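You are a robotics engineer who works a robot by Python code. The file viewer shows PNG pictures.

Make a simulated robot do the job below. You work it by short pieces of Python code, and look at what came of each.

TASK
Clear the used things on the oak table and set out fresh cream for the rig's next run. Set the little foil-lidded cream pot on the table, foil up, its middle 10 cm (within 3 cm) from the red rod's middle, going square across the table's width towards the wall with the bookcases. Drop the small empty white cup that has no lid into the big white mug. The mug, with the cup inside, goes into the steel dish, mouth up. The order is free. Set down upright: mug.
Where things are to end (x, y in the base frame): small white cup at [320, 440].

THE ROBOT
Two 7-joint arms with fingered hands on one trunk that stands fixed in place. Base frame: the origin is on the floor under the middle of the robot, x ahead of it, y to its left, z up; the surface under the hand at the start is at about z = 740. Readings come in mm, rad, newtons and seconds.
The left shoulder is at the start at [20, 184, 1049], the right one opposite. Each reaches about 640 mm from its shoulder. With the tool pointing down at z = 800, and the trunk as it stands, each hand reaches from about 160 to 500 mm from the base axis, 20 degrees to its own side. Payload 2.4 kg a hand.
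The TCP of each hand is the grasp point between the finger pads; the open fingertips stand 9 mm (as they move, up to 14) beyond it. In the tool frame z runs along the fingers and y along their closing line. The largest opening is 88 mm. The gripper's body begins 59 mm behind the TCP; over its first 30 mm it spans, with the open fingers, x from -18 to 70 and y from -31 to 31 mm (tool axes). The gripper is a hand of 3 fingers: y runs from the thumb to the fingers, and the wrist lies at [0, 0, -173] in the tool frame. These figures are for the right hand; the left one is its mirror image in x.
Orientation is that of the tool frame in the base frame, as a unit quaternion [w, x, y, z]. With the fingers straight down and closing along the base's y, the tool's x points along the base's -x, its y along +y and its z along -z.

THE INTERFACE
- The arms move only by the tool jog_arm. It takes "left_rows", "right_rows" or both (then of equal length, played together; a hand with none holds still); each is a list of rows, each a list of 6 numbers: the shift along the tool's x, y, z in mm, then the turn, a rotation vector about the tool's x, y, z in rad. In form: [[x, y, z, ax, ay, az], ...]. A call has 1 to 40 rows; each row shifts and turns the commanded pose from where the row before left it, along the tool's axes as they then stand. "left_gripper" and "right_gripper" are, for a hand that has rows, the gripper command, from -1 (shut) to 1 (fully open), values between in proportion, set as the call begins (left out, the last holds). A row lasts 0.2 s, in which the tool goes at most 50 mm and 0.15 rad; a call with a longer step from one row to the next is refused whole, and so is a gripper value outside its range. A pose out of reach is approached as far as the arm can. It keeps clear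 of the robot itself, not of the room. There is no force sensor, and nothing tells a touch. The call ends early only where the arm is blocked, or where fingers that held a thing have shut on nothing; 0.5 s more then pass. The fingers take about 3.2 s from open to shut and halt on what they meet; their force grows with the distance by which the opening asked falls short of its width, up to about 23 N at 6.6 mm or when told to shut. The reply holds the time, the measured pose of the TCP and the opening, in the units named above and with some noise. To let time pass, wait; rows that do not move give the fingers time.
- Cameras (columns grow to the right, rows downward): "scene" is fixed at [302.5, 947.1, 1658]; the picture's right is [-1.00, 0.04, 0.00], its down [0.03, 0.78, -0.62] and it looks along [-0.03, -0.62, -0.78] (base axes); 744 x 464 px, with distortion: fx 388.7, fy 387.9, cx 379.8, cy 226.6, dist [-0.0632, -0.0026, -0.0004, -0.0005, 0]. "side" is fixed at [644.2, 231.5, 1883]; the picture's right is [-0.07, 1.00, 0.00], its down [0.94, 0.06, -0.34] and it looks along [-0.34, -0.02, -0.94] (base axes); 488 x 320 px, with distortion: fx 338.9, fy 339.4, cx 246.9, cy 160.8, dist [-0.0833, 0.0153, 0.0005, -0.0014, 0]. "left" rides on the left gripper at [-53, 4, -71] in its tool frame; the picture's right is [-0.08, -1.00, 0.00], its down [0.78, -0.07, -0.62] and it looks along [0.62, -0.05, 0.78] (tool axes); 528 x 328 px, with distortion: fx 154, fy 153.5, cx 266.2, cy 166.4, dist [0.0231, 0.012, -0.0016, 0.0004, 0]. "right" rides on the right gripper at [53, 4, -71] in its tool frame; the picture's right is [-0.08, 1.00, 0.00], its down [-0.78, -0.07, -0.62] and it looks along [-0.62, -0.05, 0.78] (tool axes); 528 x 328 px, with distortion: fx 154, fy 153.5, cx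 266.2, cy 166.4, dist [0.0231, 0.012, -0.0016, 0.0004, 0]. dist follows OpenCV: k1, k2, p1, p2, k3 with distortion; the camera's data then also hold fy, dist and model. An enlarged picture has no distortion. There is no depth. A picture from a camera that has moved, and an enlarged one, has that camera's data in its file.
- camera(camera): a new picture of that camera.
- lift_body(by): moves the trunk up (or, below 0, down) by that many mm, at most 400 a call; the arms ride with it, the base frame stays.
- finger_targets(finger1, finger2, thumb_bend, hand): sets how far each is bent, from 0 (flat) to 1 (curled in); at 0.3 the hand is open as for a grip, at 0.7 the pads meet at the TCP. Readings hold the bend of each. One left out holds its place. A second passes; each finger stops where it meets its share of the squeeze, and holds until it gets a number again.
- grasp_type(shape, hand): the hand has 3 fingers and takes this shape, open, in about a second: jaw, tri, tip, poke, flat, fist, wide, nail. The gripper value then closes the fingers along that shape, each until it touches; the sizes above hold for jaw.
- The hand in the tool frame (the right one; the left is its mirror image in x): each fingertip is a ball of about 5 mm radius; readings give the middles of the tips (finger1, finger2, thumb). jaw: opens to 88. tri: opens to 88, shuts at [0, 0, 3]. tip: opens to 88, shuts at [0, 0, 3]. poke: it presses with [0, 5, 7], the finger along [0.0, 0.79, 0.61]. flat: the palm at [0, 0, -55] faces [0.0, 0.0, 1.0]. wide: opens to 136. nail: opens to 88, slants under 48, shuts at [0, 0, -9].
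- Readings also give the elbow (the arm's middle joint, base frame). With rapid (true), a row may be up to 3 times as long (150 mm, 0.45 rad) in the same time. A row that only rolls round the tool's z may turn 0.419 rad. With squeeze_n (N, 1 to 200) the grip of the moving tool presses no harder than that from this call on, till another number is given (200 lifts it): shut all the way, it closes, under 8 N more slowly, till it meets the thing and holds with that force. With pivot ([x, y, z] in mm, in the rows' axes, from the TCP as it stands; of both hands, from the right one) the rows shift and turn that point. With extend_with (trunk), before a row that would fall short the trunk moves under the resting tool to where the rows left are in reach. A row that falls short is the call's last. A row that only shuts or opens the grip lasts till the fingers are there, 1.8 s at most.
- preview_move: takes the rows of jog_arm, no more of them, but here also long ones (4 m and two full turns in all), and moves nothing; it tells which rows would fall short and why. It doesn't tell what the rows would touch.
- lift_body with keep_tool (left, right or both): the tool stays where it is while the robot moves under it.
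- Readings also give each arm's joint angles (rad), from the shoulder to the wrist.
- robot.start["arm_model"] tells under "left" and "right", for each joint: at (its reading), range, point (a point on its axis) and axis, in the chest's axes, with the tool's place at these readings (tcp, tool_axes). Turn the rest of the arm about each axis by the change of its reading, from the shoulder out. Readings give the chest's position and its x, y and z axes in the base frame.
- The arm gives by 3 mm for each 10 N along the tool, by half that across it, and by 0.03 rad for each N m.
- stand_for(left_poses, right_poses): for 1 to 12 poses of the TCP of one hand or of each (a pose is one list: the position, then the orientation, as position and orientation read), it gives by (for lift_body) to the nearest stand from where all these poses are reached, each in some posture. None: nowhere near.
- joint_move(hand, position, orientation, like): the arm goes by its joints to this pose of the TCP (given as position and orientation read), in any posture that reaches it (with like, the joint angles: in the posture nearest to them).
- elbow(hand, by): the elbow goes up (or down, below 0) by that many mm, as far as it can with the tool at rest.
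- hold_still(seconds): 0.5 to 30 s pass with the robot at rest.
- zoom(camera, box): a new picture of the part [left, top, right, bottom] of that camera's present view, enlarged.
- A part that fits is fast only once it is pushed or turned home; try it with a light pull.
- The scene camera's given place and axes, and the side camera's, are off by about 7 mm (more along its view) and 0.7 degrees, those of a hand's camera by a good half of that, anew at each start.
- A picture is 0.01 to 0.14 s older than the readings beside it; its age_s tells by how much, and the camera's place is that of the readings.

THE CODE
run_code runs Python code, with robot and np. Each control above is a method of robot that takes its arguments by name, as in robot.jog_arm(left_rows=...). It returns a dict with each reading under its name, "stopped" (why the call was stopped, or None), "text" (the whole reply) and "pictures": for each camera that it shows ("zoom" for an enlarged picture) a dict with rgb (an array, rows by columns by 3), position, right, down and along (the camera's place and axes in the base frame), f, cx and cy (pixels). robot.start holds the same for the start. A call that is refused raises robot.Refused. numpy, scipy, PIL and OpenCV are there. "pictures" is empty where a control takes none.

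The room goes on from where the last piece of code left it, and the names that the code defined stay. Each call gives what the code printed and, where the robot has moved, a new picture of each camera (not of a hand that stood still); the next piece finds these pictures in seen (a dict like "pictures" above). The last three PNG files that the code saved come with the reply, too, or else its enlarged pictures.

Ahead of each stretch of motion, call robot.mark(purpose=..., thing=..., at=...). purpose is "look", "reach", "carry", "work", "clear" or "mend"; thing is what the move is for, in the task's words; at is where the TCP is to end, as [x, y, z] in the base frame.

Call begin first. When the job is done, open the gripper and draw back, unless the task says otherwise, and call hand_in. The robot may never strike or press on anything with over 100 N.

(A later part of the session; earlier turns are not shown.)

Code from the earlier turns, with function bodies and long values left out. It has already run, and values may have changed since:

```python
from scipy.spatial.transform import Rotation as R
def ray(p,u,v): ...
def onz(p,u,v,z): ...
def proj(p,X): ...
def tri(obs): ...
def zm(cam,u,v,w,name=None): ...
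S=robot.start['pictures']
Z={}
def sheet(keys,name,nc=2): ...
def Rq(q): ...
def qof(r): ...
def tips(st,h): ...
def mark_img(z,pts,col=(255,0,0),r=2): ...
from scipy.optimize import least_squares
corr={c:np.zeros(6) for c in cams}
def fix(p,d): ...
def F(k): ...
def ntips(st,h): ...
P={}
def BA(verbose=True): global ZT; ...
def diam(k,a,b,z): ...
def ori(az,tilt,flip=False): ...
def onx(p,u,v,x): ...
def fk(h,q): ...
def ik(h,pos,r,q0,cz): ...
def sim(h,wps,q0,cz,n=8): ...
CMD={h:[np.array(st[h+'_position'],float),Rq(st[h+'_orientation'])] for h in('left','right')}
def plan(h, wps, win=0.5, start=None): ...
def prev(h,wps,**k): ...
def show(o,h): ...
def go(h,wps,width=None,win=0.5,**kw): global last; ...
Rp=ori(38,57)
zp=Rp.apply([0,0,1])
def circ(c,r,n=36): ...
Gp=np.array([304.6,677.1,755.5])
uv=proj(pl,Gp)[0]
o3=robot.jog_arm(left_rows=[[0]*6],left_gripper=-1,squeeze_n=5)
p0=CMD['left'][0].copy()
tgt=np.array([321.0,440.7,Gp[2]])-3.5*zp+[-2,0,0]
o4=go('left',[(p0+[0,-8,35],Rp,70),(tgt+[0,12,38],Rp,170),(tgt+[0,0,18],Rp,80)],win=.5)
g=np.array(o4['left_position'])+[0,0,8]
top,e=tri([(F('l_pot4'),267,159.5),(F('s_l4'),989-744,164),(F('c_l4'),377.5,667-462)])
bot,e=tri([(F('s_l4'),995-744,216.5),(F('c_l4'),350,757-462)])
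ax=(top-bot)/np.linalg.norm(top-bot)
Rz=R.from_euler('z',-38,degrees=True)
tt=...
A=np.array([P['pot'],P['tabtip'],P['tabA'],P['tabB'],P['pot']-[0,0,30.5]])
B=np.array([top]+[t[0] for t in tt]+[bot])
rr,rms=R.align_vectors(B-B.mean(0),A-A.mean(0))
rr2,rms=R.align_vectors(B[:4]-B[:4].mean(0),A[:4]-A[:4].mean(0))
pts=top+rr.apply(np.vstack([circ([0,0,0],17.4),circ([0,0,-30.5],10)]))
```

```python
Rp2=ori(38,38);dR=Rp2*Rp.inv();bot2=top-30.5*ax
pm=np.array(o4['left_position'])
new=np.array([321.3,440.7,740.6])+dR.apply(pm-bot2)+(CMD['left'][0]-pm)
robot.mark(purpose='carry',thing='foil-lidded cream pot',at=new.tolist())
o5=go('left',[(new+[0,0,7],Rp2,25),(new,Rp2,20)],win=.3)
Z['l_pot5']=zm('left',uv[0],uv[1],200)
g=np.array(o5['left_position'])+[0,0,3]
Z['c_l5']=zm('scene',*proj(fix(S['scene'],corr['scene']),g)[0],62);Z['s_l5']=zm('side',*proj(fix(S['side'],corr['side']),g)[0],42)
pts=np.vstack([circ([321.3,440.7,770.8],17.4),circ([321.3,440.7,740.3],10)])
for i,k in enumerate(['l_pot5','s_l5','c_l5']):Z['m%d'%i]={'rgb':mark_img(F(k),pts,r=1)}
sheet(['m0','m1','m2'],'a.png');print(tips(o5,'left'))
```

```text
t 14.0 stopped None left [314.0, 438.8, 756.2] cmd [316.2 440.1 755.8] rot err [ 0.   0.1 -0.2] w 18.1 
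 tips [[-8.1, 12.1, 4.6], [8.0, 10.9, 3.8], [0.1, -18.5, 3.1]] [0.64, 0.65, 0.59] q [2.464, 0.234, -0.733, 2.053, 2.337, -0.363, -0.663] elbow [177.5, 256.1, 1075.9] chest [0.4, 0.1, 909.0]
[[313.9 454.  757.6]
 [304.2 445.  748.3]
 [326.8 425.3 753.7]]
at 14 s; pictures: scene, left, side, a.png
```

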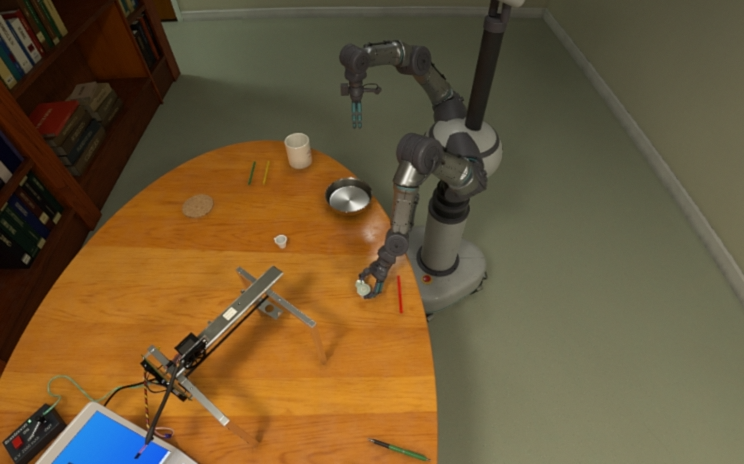

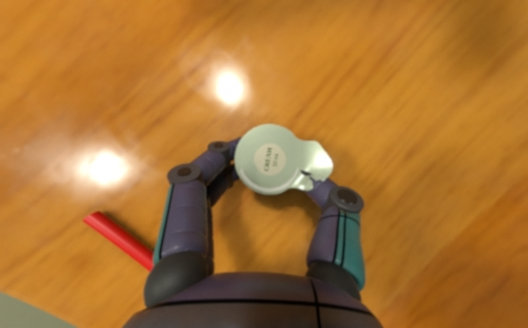

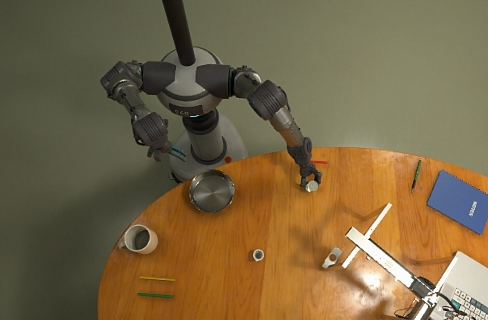

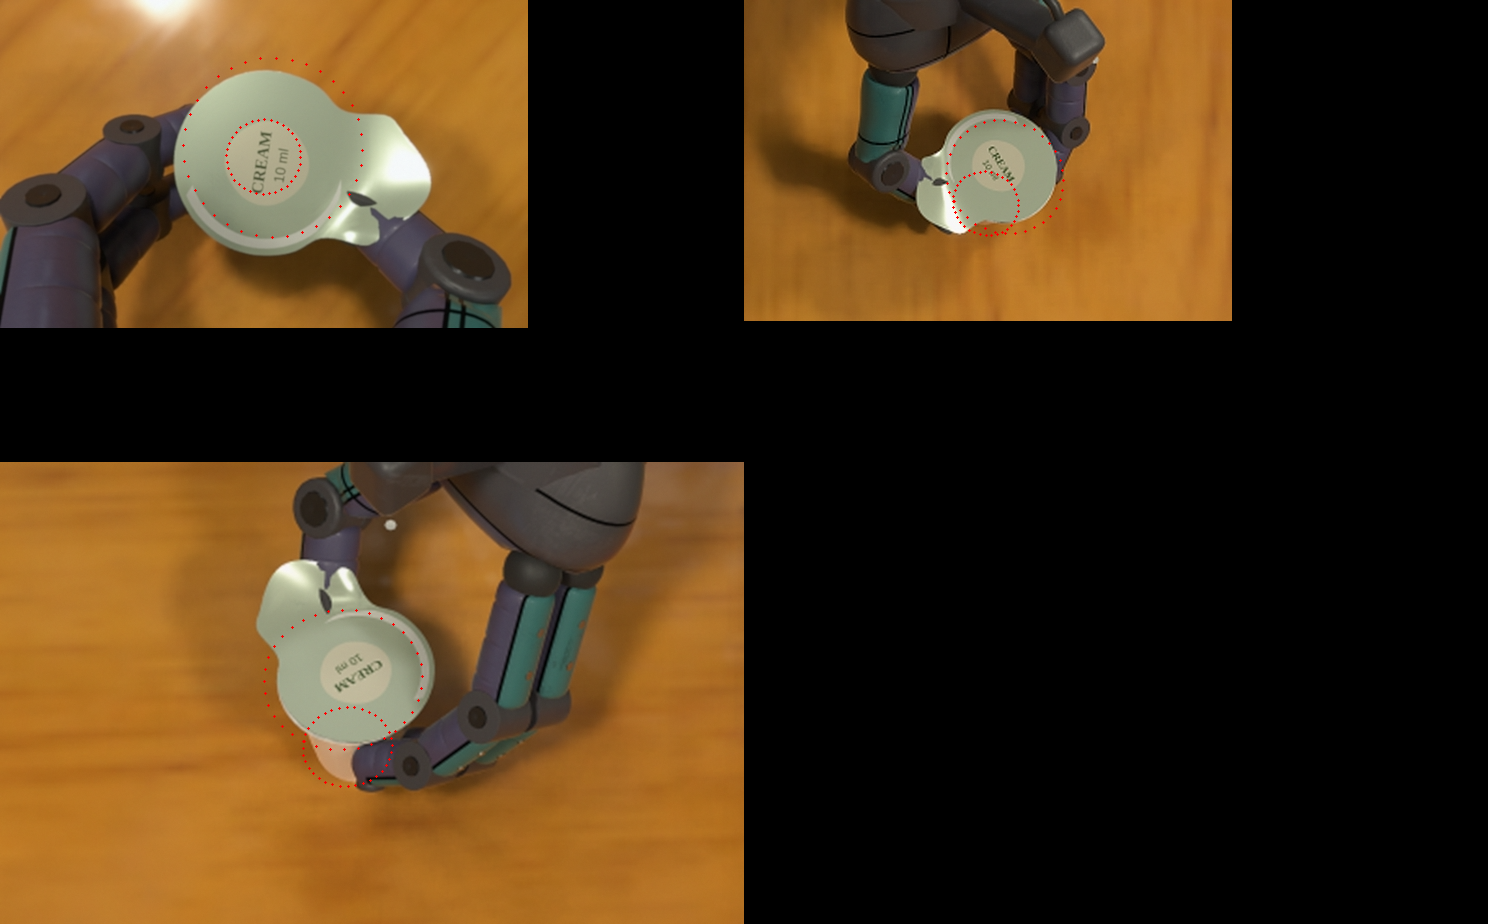

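```python
robot.mark(purpose='clear',thing='foil-lidded cream pot',at=CMD['left'][0].tolist())
o6=robot.jog_arm(left_rows=[[0]*6],left_gripper=70/44-1);show(o6,'left')
Z['l_pot6']=zm('left',uv[0],uv[1],200)
Z['c_l6']=zm('scene',*proj(fix(S['scene'],corr['scene']),g)[0],62);Z['s_l6']=zm('side',*proj(fix(S['side'],corr['side']),g)[0],42)
sheet(['l_pot6','s_l6','c_l6'],'a.png')
```

```text
t 15.3 stopped None left [313.9, 438.7, 756.1] cmd [316.2 440.1 755.8] rot err [ 0.   0.1 -0.2] w 69.1 
 tips [[-7.9, 40.0, 4.3], [8.4, 40.3, 2.7], [-0.2, -41.2, 2.7]] [0.38, 0.38, 0.39] q [2.464, 0.234, -0.733, 2.053, 2.337, -0.363, -0.663] elbow [177.5, 256.1, 1075.9] chest [0.4, 0.1, 909.0]
at 15 s; pictures: scene, left, side, a.png
```

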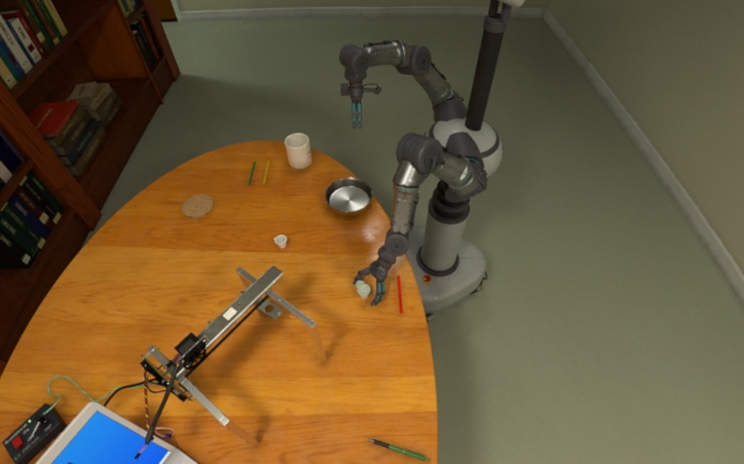

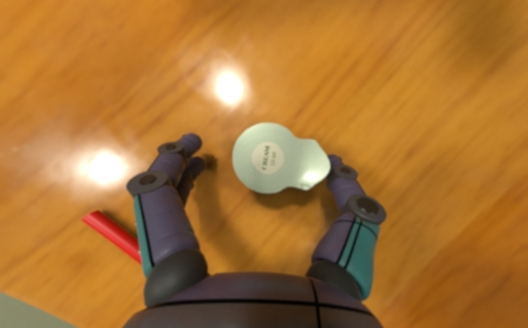

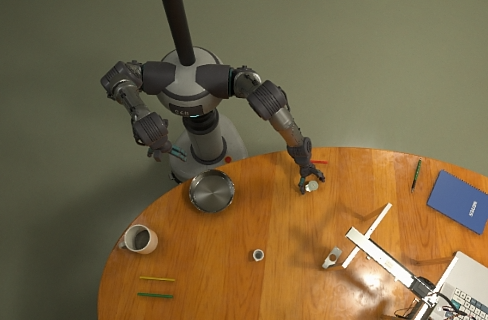

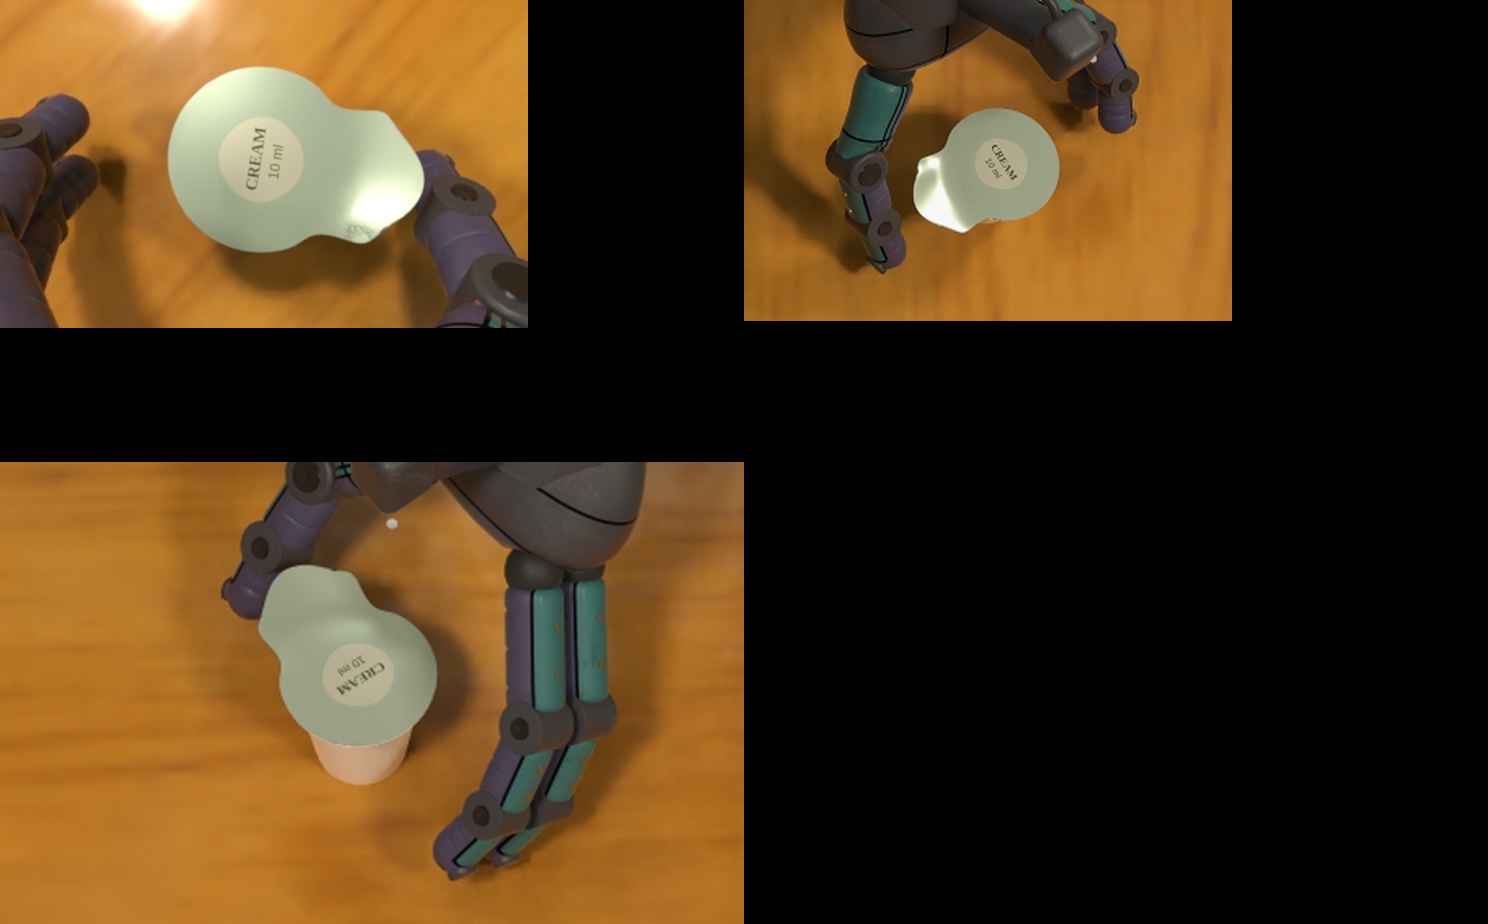

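```python
print('pot',tri([(F('l_pot6'),261,159),(F('s_l6'),1001-744,164),(F('c_l6'),358,675-462)]))
p=CMD['left'][0];zz=Rp2.apply([0,0,1])
robot.mark(purpose='clear',thing='foil-lidded cream pot',at=[310,410,845])
o7=go('left',[(p-45*zz,Rp2,90),([310,410,845],ori(28,38),130)],win=.4)
def fitcirc(ob,x0):
    def f(x): return [np.linalg.norm(onz(F(k),u,v,x[2])[:2]-x[:2])-x[3] for k,u,v in ob]
    s=least_squares(f,x0);return s.x,np.abs(s.fun).max()
print('rim',fitcirc([('s_dish',115,167),('s_dish',383,160),('s_dish',250,35),('s_dish',246,294),('c_dish',230,232),('c_dish',514,220),('c_dish',368,124),('c_dish',372,329),('r_dish2',127,205),('r_dish2',407,130),('r_dish2',300,26),('r_dish2',236,314)],[360,98,778,75]))
print('floor',fitcirc([('s_dish',143,177),('s_dish',365,174),('s_dish',255,69),('s_dish',252,282),('c_dish',258,265),('c_dish',493,259),('c_dish',373,178),('r_dish2',141,195),('r_dish2',356,135),('r_dish2',275,53),('r_dish2',225,279)],[360,98,744,62]))
print('mugrim',fitcirc([('s_mug',165,152),('s_mug',322,146),('s_mug',245,71),('s_mug',241,229),('c_mug',296,174),('c_mug',440,164),('c_mug',370,125),('c_mug',364,213),('r_mug',173,190),('r_mug',336,202),('r_mug',247,131),('r_mug',262,262)],[537,-106,832,41]))
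for z in (790,800,810):print(onz(F('s_mug'),131,199,z),onz(F('r_mug'),156,224,z))
Rm=ori(-15,70,True);zmg=Rm.apply([0,0,1]);Gm=np.array([536.8,-106.7,811.])
print(np.degrees((Rm*CMD['right'][1].inv()).as_rotvec()))
Rm2=ori(35,70,True)
sim('right',[(Gm-90*zmg+[0,0,10],Rm),(Gm,Rm),(Gm+[0,0,65],Rm),([352,100,876],Rm2),([352,100,814],Rm2)],o7['right_joint angles'],909,n=12)
prev('right',[(Gm-90*zmg+[0,0,10],Rm,200),(Gm,Rm,200),(Gm+[0,0,65],Rm,200),([352,100,876],Rm2,240),([352,100,814],Rm2,200)])
```

```text
pot (array([317.8, 440.3, 771.1]), [0.8, 0.7, 0.2])
t 17.6 stopped None left [308.8, 410.8, 844.4] cmd [310. 410. 845.] rot err [0.3 0.2 0. ] w 69.2 
 tips [[-7.9, 40.0, 4.3], [8.4, 40.3, 2.7], [-0.2, -41.2, 2.7]] [0.38, 0.38, 0.39] q [2.546, -0.119, -1.016, 2.112, 1.609, -0.677, 0.016] elbow [162.5, 177.8, 1102.5] chest [-0.0, -0.5, 907.9]
rim (array([360. ,  98.8, 778.5,  75. ]), np.float64(1.5384418289813624))
floor (array([359.9,  99. , 748.4,  63.4]), np.float64(0.9388843610335798))
mugrim (array([ 537.2, -106. ,  834.3,   40.7]), np.float64(1.7577727136513488))
[ 562.8 -176.2  790. ] [ 582.5 -179.   790. ]
[ 563.5 -172.5  800. ] [ 575.1 -174.9  800. ]
[ 564.2 -168.8  810. ] [ 567.6 -170.7  810. ]
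[-96.   12.5 137.1]
[455.1 -84.8 851.8] [2.5, -0.21, 0.44, 1.89, -2.15, -0.91, -2.15] err 0.0 elbow [ 178.1 -123.6 1079.9] wrist [298.  -42.7 911. ]
[ 536.8 -106.7  811. ] [2.16, -0.18, 0.28, 1.43, -2.22, -0.76, -2.27] err 0.0 elbow [ 228.5 -134.1 1017.8] wrist [379.7 -64.6 870.2]
[ 536.8 -106.7  876. ] [2.34, -0.16, 0.31, 1.44, -2.03, -0.67, -2.48] err 0.0 elbow [ 206.5 -138.1 1053.7] wrist [379.7 -64.6 935.2]
[352. 100. 876.] [2.56, -0.12, 0.85, 2.09, -2.72, -0.77, -2.16] err 0.0 elbow [ 162.8 -135.8 1096.5] wrist [218.8   6.7 935.2]
[352. 100. 814.] [2.25, -0.12, 0.85, 2.08, -2.85, -1.01, -2.25] err 0.1 elbow [ 214.2 -137.  1042.8] wrist [218.7   6.8 873.3]
36 rows: every row is in reach
right fingertips at the last pose, as now bent (base frame): [[385.0, 63.0, 820.0], [381.0, 60.0, 805.0], [326.0, 142.0, 813.0]]
at 18 s; pictures: scene, left, side
```

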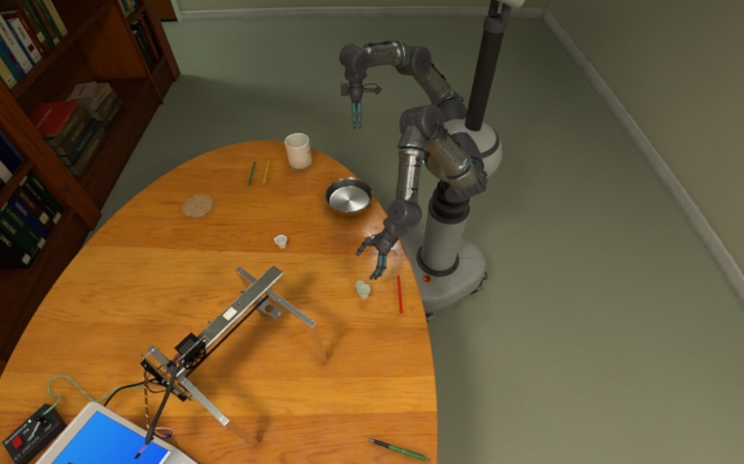

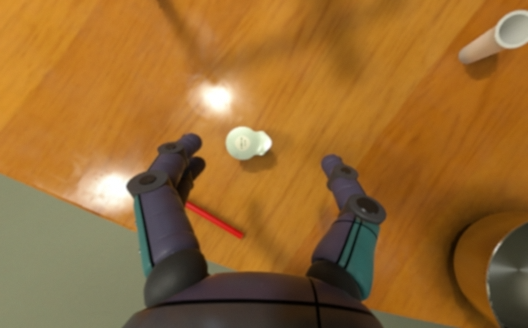

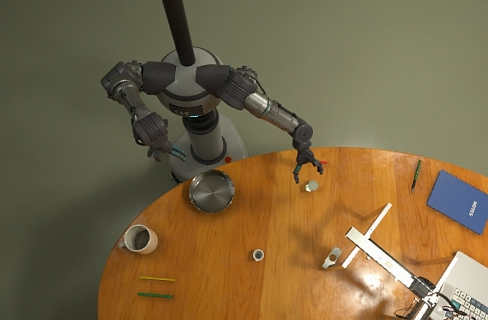

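```python
Z['l_cup0']=zm('left',480,50,88)
prem=Gm-90*zmg+[0,0,10];p=CMD['right'][0]
wps=[(p+(prem-p)*s,ori(-15,70*s)*R.from_euler('z',-15-165*s,degrees=True),200) for s in np.linspace(0,1,9)[1:]]
rows,_=plan('right',wps+[(Gm,Rm,200),(Gm+[0,0,65],Rm,200),([352,100,876],Rm2,240),([352,100,814],Rm2,200)])
t=robot.preview_move(right_rows=rows)['text'];print(t)
if t.startswith('every row'):
    robot.mark(purpose='reach',thing='big white mug',at=Gm.tolist())
    o=robot.grasp_type(shape='wide',hand='right');show(o,'right')
    o8=go('right',wps,right_gripper=0.65)
    pr=robot.camera(camera='right')['pictures']['right'];uv=proj(pr,[537,-115,815])[0]
    Z['r_mug3']=zm('right',uv[0],max(uv[1],82),260)
    Z['m1']={'rgb':mark_img(F('r_mug3'),np.vstack([circ([537,-106.4,833],41),circ([537,-106.4,740.3],41)]),r=1)}
    Z['s_m3']=zm('side',140,225,110);Z['c_m3']=zm('scene',312,150,124)
    Z['m2']={'rgb':mark_img(F('s_m3'),tips(o8,'right'))};Z['m3']={'rgb':mark_img(F('c_m3'),tips(o8,'right'))}
    sheet(['m1','m2','m3'],'a.png')
```

```text
every row is in reach
right fingertips at the last pose, as now bent (base frame): [[386.0, 64.0, 820.0], [382.0, 61.0, 805.0], [326.0, 143.0, 813.0]]
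t 18.5 stopped None right [325.0, -7.4, 998.9] cmd [325.3  -7.3 999. ] rot err [0. 0. 0.] w 136.0 
 tips [[7.9, 70.9, -11.1], [-7.8, 71.2, -10.7], [-0.1, -73.7, -13.5]] [0.0, 0.0, 0.0] q [2.592, -0.134, 0.792, 0.848, -0.305, -1.794, -0.885] elbow [158.8, -134.2, 1098.3] chest [-0.0, -0.4, 907.9]
t 24.1 stopped None right [455.8, -84.7, 851.9] cmd [455.1 -84.8 851.8] rot err [-0.2  0.1 -0.2] w 111.9 
 tips [[7.7, 60.7, -4.5], [-8.4, 61.1, -4.9], [0.3, -62.1, -5.1]] [0.13, 0.13, 0.03] q [2.489, -0.192, 0.454, 1.892, -2.15, -0.929, -2.173] elbow [179.9, -128.0, 1080.7] chest [-0.6, 0.1, 909.6]
at 24 s; pictures: scene, right, side, a.png
```

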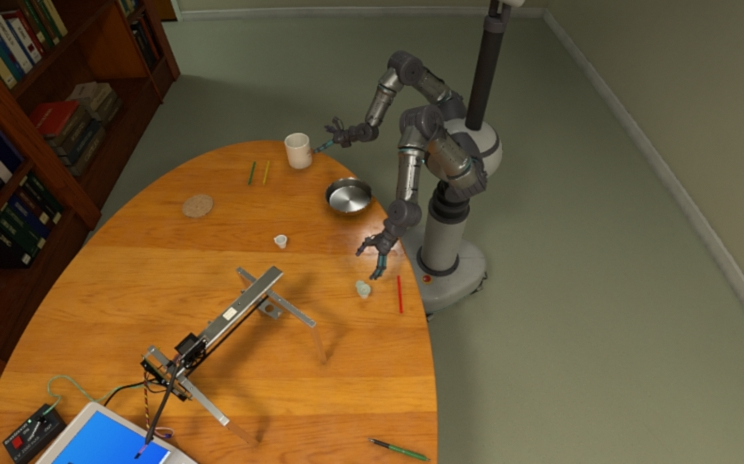

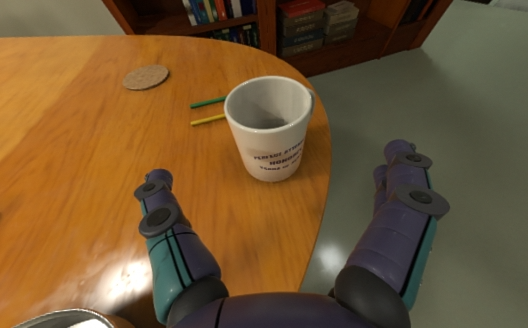

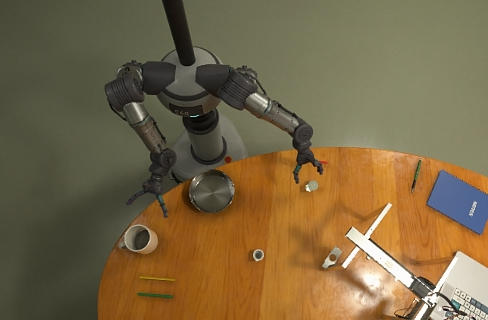

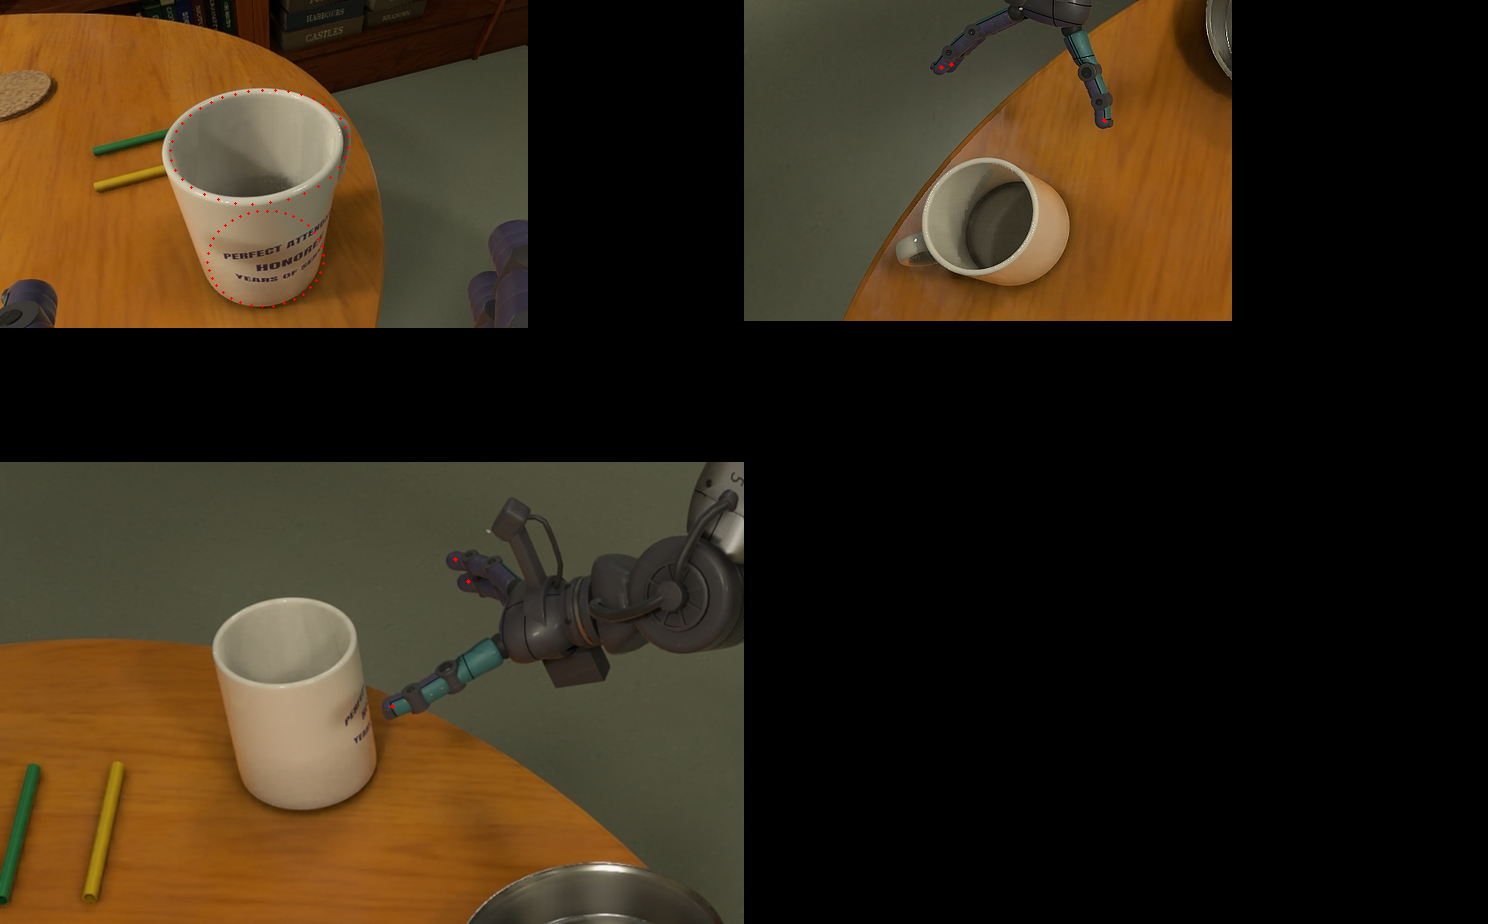

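```python
hd=np.array([np.cos(np.radians(-15)),np.sin(np.radians(-15)),0])
Cm=np.array([537.2,-105.4,811.]);Gm=Cm+2.5*hd
robot.mark(purpose='reach',thing='big white mug',at=Gm.tolist())
o9=go('right',[(Gm-35*zmg,Rm,100),(Gm,Rm,70)],win=.4)
pr=robot.camera(camera='right')['pictures']['right'];Z['r_9']=pr
Z['m1']={'rgb':mark_img(F('r_9'),np.vstack([circ([537.2,-105.4,833],41),tips(o9,'right')]),r=1)}
Z['s_m4']=zm('side',138,235,82);Z['c_m4']=zm('scene',305,150,124)
sheet(['m1','s_m4','c_m4'],'a.png')
```

```text
t 26.1 stopped None right [540.7, -106.1, 810.9] cmd [ 539.6 -106.   811. ] rot err [-0.2 -0.   0. ] w 111.9 
 tips [[7.7, 60.7, -4.5], [-8.4, 61.1, -4.9], [0.3, -62.1, -5.1]] [0.13, 0.13, 0.03] q [2.147, -0.175, 0.291, 1.412, -2.215, -0.761, -2.293] elbow [228.4, -135.3, 1015.1] chest [-0.1, -0.2, 908.9]
at 26 s; pictures: scene, right, side, a.png
```

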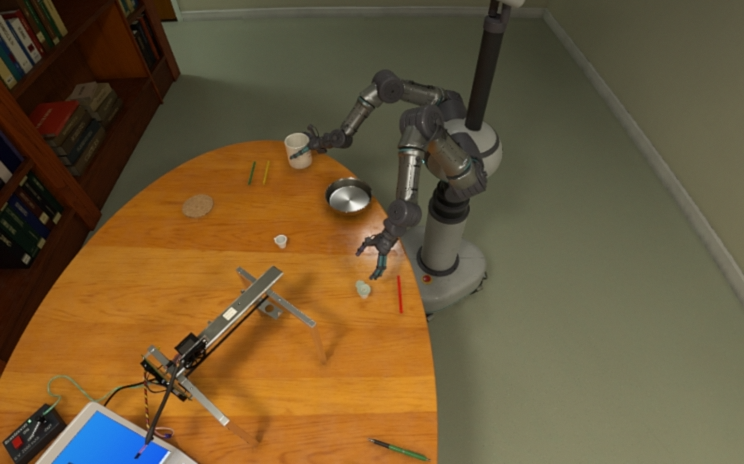

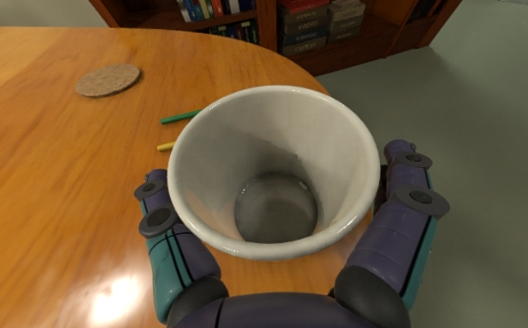

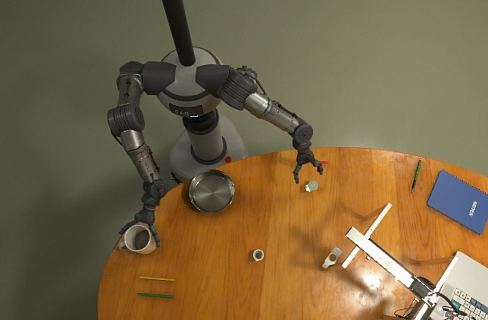

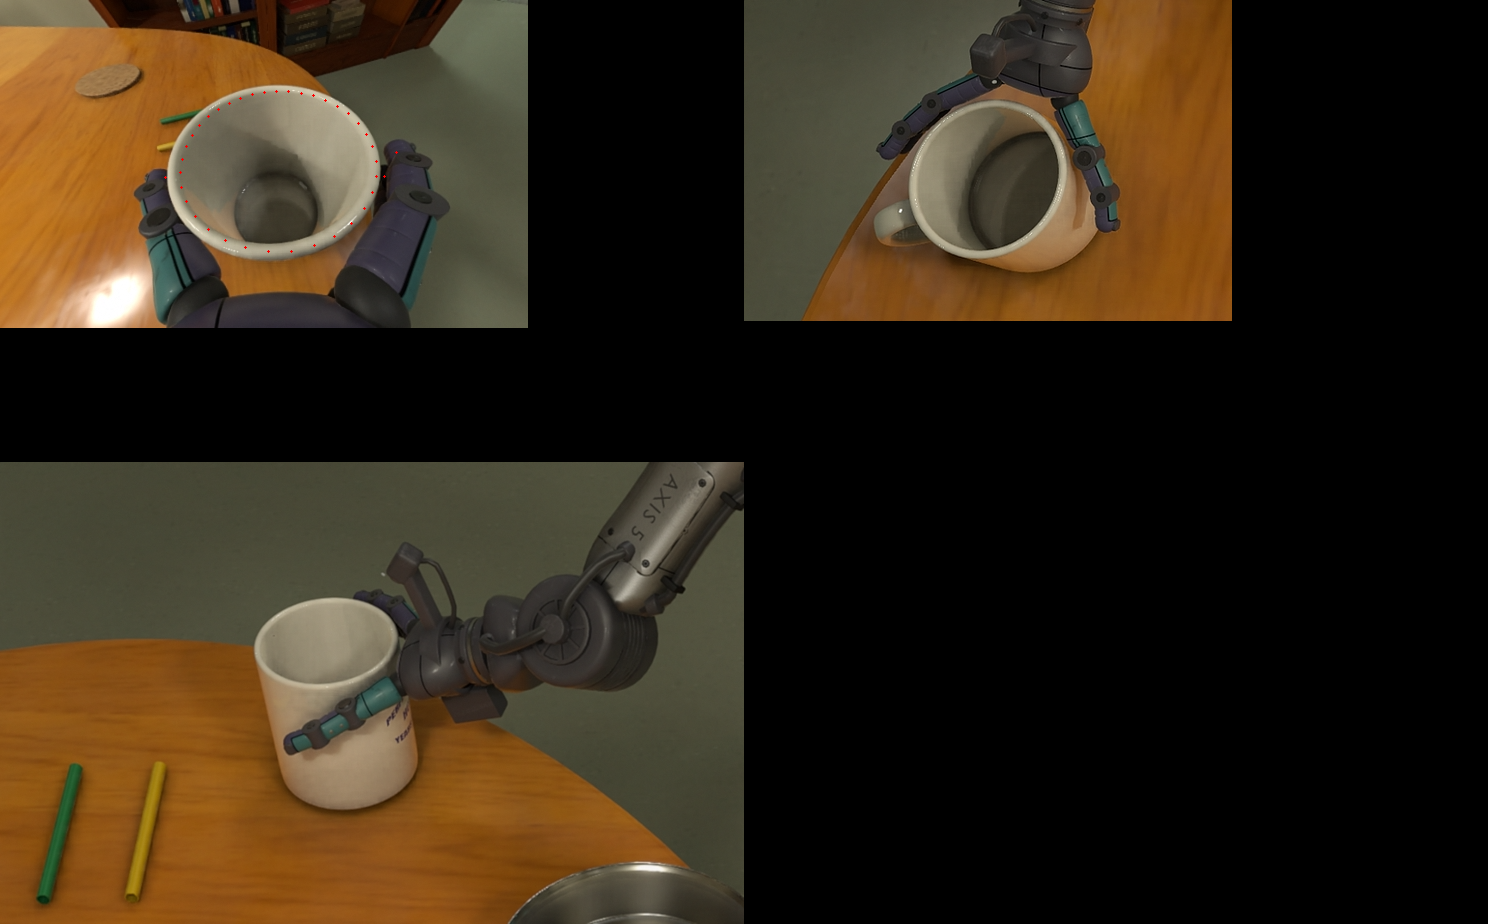

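```python
robot.mark(purpose='reach',thing='big white mug',at=Gm.tolist())
o10=robot.jog_arm(right_rows=[[0]*6],right_gripper=-1,squeeze_n=200);show(o10,'right')
Z['s_m5']=zm('side',138,235,82);Z['c_m5']=zm('scene',305,150,124)
sheet(['s_m5','c_m5'],'a.png')
```

```text
t 28.4 stopped None right [540.4, -105.8, 811.0] cmd [ 539.6 -106.   811. ] rot err [-0.2 -0.   0. ] w 80.1 
 tips [[8.3, 42.1, 3.2], [-8.1, 41.8, 3.6], [-0.5, -44.9, 3.2]] [0.37, 0.37, 0.33] q [2.147, -0.175, 0.293, 1.414, -2.217, -0.763, -2.29] elbow [228.4, -135.3, 1015.1] chest [-0.1, -0.1, 908.9]
at 28 s; pictures: scene, right, side, a.png
```

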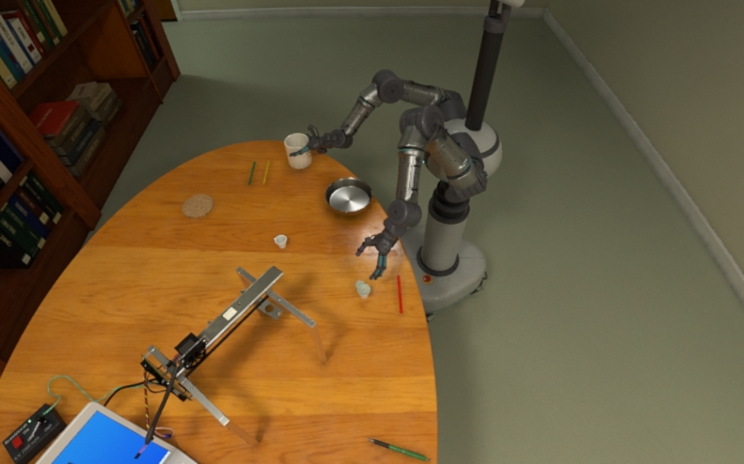

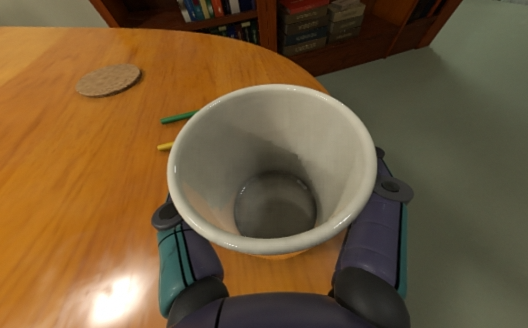

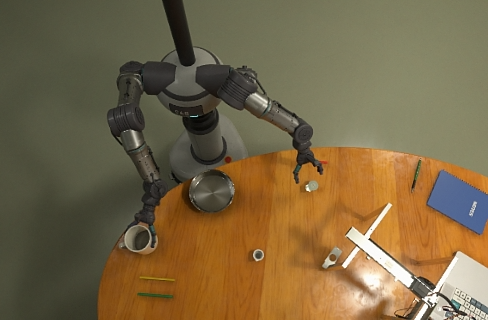

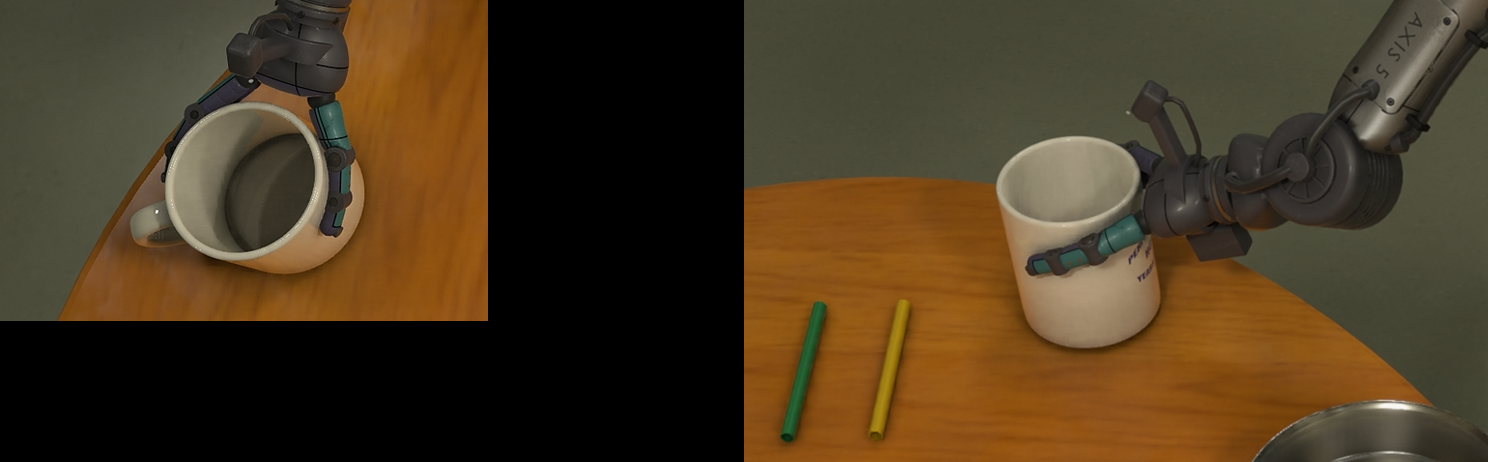

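```python
robot.mark(purpose='carry',thing='big white mug',at=[352,101,814])
o11=go('right',[(Gm+[-2,4,28],Rm,60)],win=.3)
Z['s_m6']=zm('side',138,235,82);Z['c_m6']=zm('scene',305,150,124)
sheet(['s_m6','c_m6'],'a.png')
```

```text
t 29.7 stopped None right [538.5, -99.2, 838.7] cmd [ 537.6 -102.   839. ] rot err [-0.1  0.1  0. ] w 79.6 
 tips [[8.3, 42.1, 3.2], [-8.1, 41.8, 3.6], [-0.5, -44.9, 3.2]] [0.36, 0.37, 0.33] q [2.222, -0.169, 0.325, 1.422, -2.131, -0.742, -2.388] elbow [222.3, -135.7, 1032.5] chest [0.1, -0.3, 909.3]
at 30 s; pictures: scene, right, side, a.png
```

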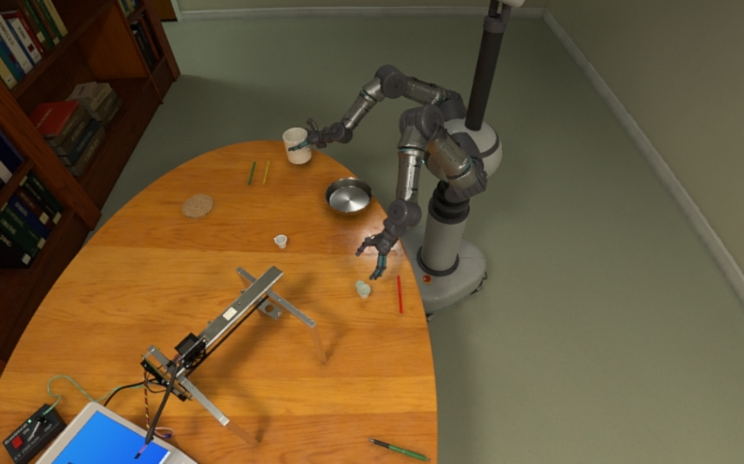

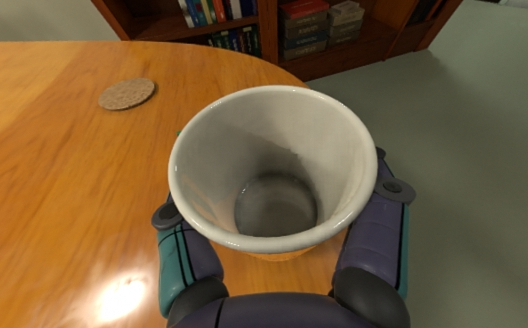

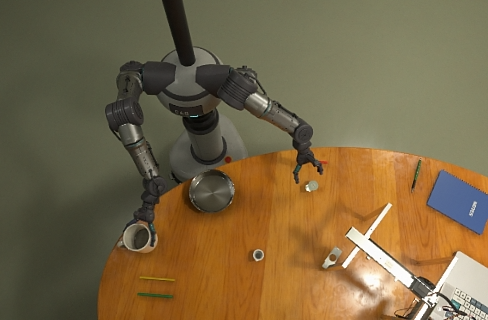

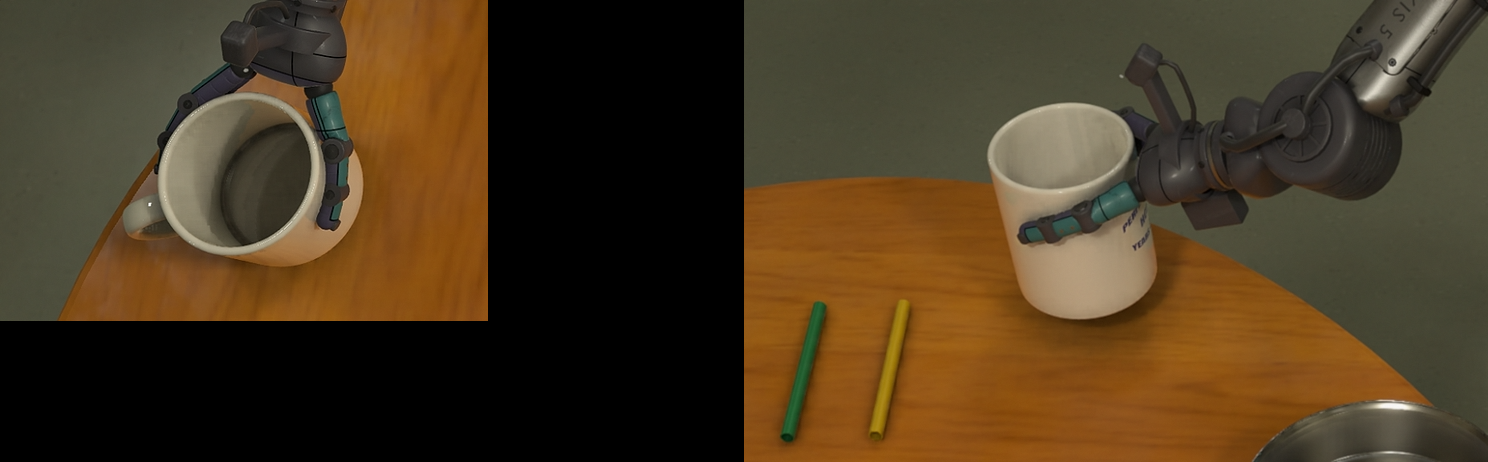

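```python
Rm2=ori(27,70,True);Dm=np.array([354,102.,814])
wps=[([515,-72,874],ori(-9,70,True),120),(Dm+[0,0,62],Rm2,150),(Dm+[0,0,45],Rm2,70)]
sim('right',[w[:2] for w in wps]+[(Dm,Rm2)],o11['right_joint angles'],909)
rows,_=plan('right',wps+[(Dm,Rm2,60)]);t=robot.preview_move(right_rows=rows)['text'];print(t)
if t.startswith('every row'):
    robot.mark(purpose='carry',thing='big white mug',at=Dm.tolist())
    o12=go('right',wps)
    Z['s_m7']=zm('side',206,188,82);Z['c_m7']=zm('scene',349,178,150)
    sheet(['s_m7','c_m7'],'a.png')
```

```text
[515. -72. 874.] [2.39, -0.17, 0.4, 1.57, -2.15, -0.71, -2.39] err 0.0 elbow [ 197.5 -135.1 1063.7] wrist [354.3 -46.6 933.2]
[354. 102. 876.] [2.61, -0.23, 0.88, 2.04, -2.5, -0.83, -2.17] err 0.0 elbow [ 149.1 -110.7 1098.2] wrist [209.1  28.1 935.2]
[354. 102. 859.] [2.56, -0.25, 0.86, 2.05, -2.55, -0.88, -2.13] err 0.0 elbow [ 158.6 -105.  1089. ] wrist [209.1  28.1 918.2]
[354. 102. 814.] [2.41, -0.33, 0.8, 2.03, -2.65, -1.01, -2.05] err 0.0 elbow [ 180.7  -88.6 1060.3] wrist [209.1  28.1 873.2]
every row is in reach
right fingertips at the last pose, as now bent (base frame): [[379.0, 68.0, 820.0], [374.0, 65.0, 805.0], [336.0, 143.0, 813.0]]
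t 32.9 stopped None right [354.8, 102.5, 857.8] cmd [354. 102. 859.] rot err [-0.3  0.  -0.2] w 79.6 
 tips [[8.1, 40.4, 4.1], [-8.5, 41.1, 4.0], [0.7, -45.9, 3.5]] [0.37, 0.37, 0.33] q [2.485, -0.199, 0.909, 2.042, -2.529, -0.937, -2.244] elbow [172.9, -115.5, 1080.4] chest [-0.2, -0.5, 909.0]
at 33 s; pictures: scene, right, side, a.png
```

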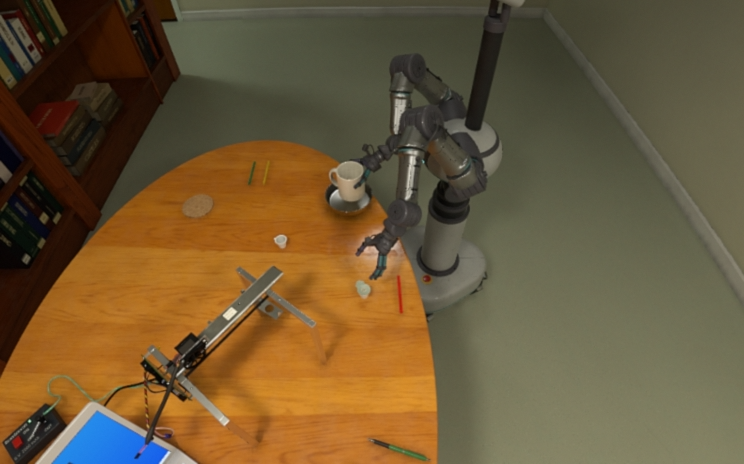

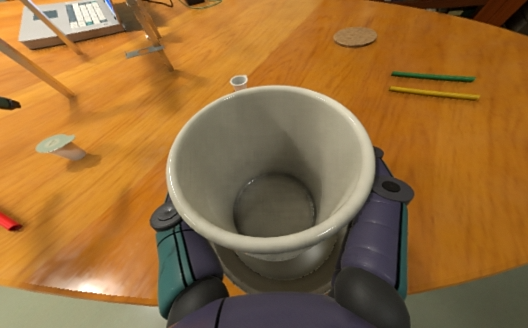

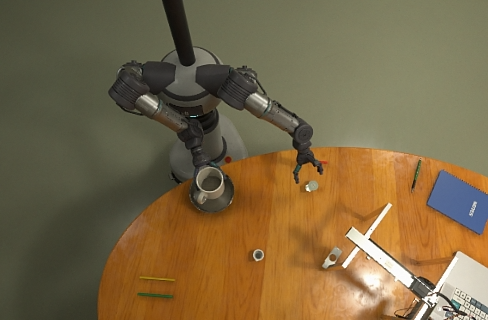

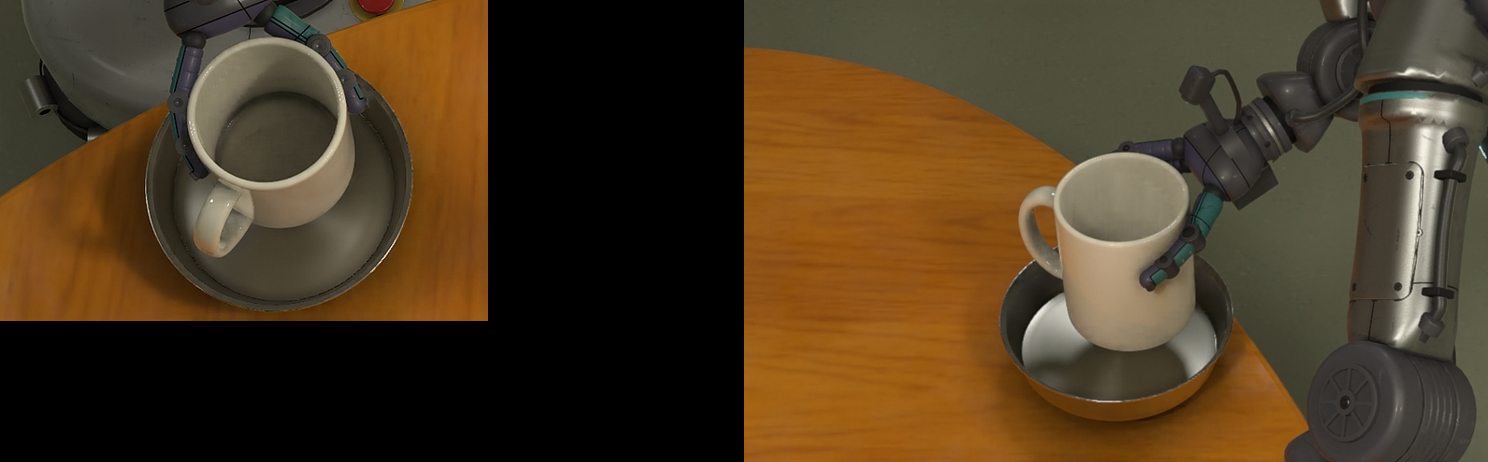

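```python
print('rim now',tri([(F('s_m7'),267,114),(F('c_m7'),1122-744,198.5)]))
robot.mark(purpose='carry',thing='big white mug',at=Dm.tolist())
o13=go('right',[(Dm+[0,0,8],Rm2,60),(Dm+[0,0,-0.5],Rm2,18)],win=.3)
Z['s_m8']=zm('side',206,188,82);Z['c_m8']=zm('scene',349,183,124)
sheet(['s_m8','c_m8'],'a.png')
```

```text
rim now (array([352.1, 101.9, 881.7]), [0.6, 0.6])
t 34.6 stopped None right [353.6, 102.4, 821.7] cmd [354.  102.  813.5] rot err [ 0.1 -0.7 -0.3] w 79.4 
 tips [[8.3, 42.7, 4.3], [-8.2, 41.7, 3.4], [-0.3, -45.1, 3.6]] [0.37, 0.37, 0.33] q [2.306, -0.222, 0.883, 2.035, -2.644, -1.084, -2.232] elbow [199.9, -112.2, 1050.8] chest [-0.6, 0.1, 909.5]
at 35 s; pictures: scene, right, side, a.png
```

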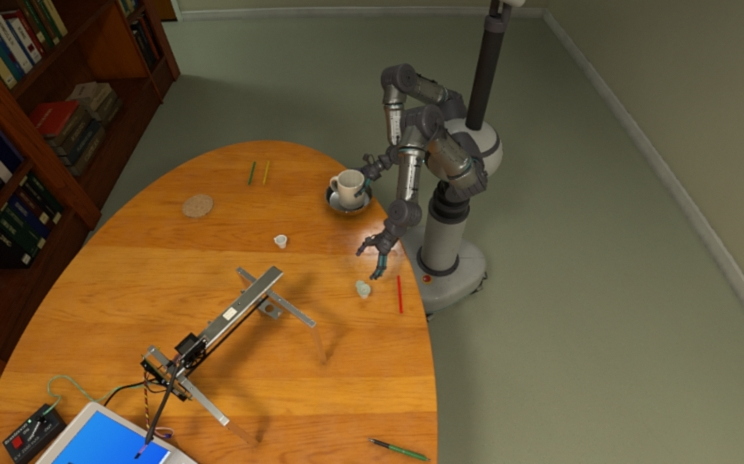

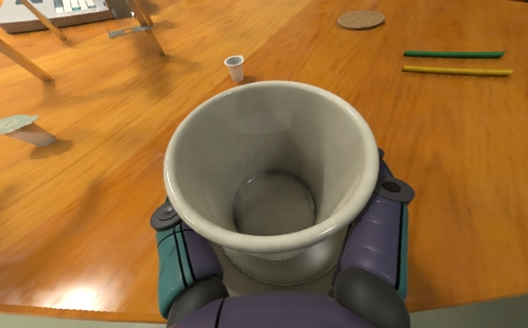

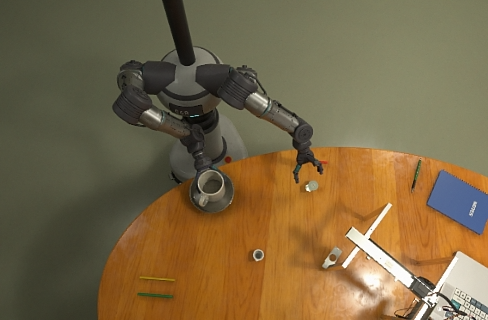

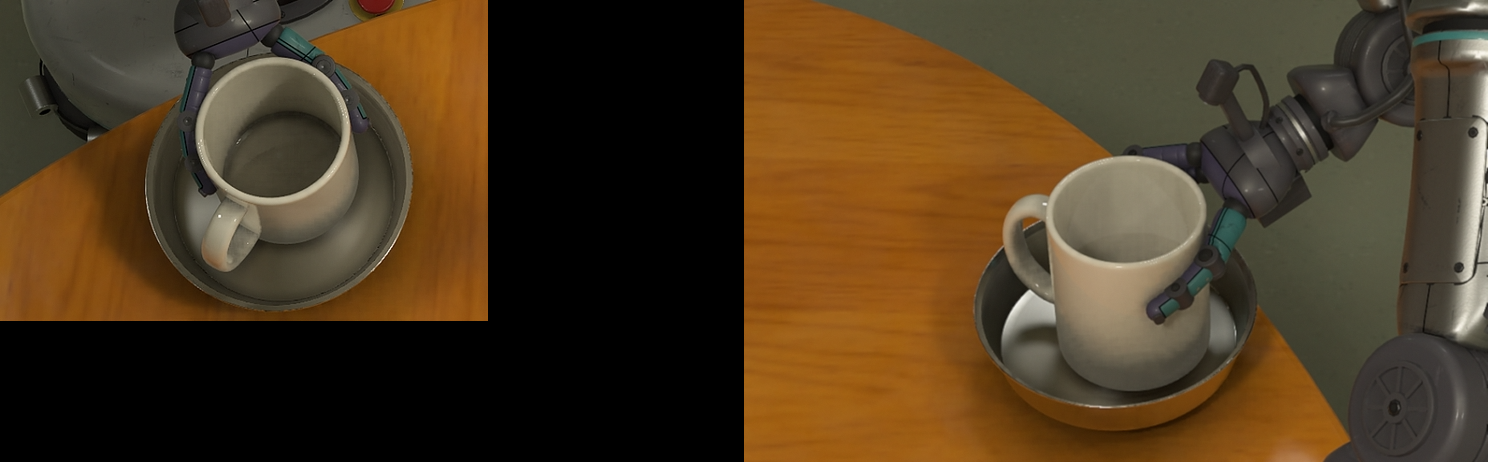

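```python
print(o13['text'])
print('rim now',tri([(F('s_m8'),273,131),(F('c_m8'),1127-744,212)]))
Z['s_m9']=zm('side',210,190,60);Z['c_m9']=zm('scene',349,195,70)
pl=robot.camera(camera='left');print(pl['text']);pl=pl['pictures']['left'];print(proj(pl,[353,102,750]))
Z['l_m9']=zm('left',450,260,150);Z['r_m9']=zm('right',275,255,190)
Z['m1']={'rgb':mark_img(F('c_m9'),np.vstack([circ([352,102,743],39),circ([360,98.8,778.5],75)]),r=1)}
sheet(['m1','s_m9','l_m9','r_m9'],'a.png');print(Z['r_m9']['position'],np.array(o13['right_position'])+Rq(o13['right_orientation']).apply([52.6,4.4,-71.5]))
```

```text
time_s: 34.6
left_position: [308.3, 410.6, 844.2]
left_orientation: [0.316, -0.228, 0.918, 0.08]
left_gripper_width: 69.2
left_shape: jaw
left_bend: [0.38, 0.38, 0.39]
left_fingertips: [[-7.9, 40.0, 4.3], [8.4, 40.3, 2.7], [-0.2, -41.2, 2.7]]
left_joint angles: [2.543, -0.115, -1.012, 2.112, 1.62, -0.675, 0.007]
left_elbow: [170.0, 176.9, 1099.6]
right_position: [353.6, 102.4, 821.7]
right_orientation: [-0.132, 0.794, 0.19, 0.563]
right_gripper_width: 79.4
right_shape: wide
right_bend: [0.37, 0.37, 0.33]
right_fingertips: [[8.3, 42.7, 4.3], [-8.2, 41.7, 3.4], [-0.3, -45.1, 3.6]]
right_joint angles: [2.306, -0.222, 0.883, 2.035, -2.644, -1.084, -2.232]
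right_elbow: [199.9, -112.2, 1050.8]
right joints allow a turn about the tool's z of: [5.934, -1.047]
trunk travel left (down, up): [-122.0, 708.0]
chest position: [-0.6, 0.1, 909.5]
chest axes: [[1.0, 0.0001, 0.0011], [-0.0001, 1.0, 0.0], [-0.0011, 0.0, 1.0]]
rim now (array([351.5, 101.6, 846.6]), [0.2, 0.2])
taken
[[510.5 270.5]]
[311.7  77.8 895.2] [310.8  76.3 895.1]
at 35 s; pictures: a.png
```

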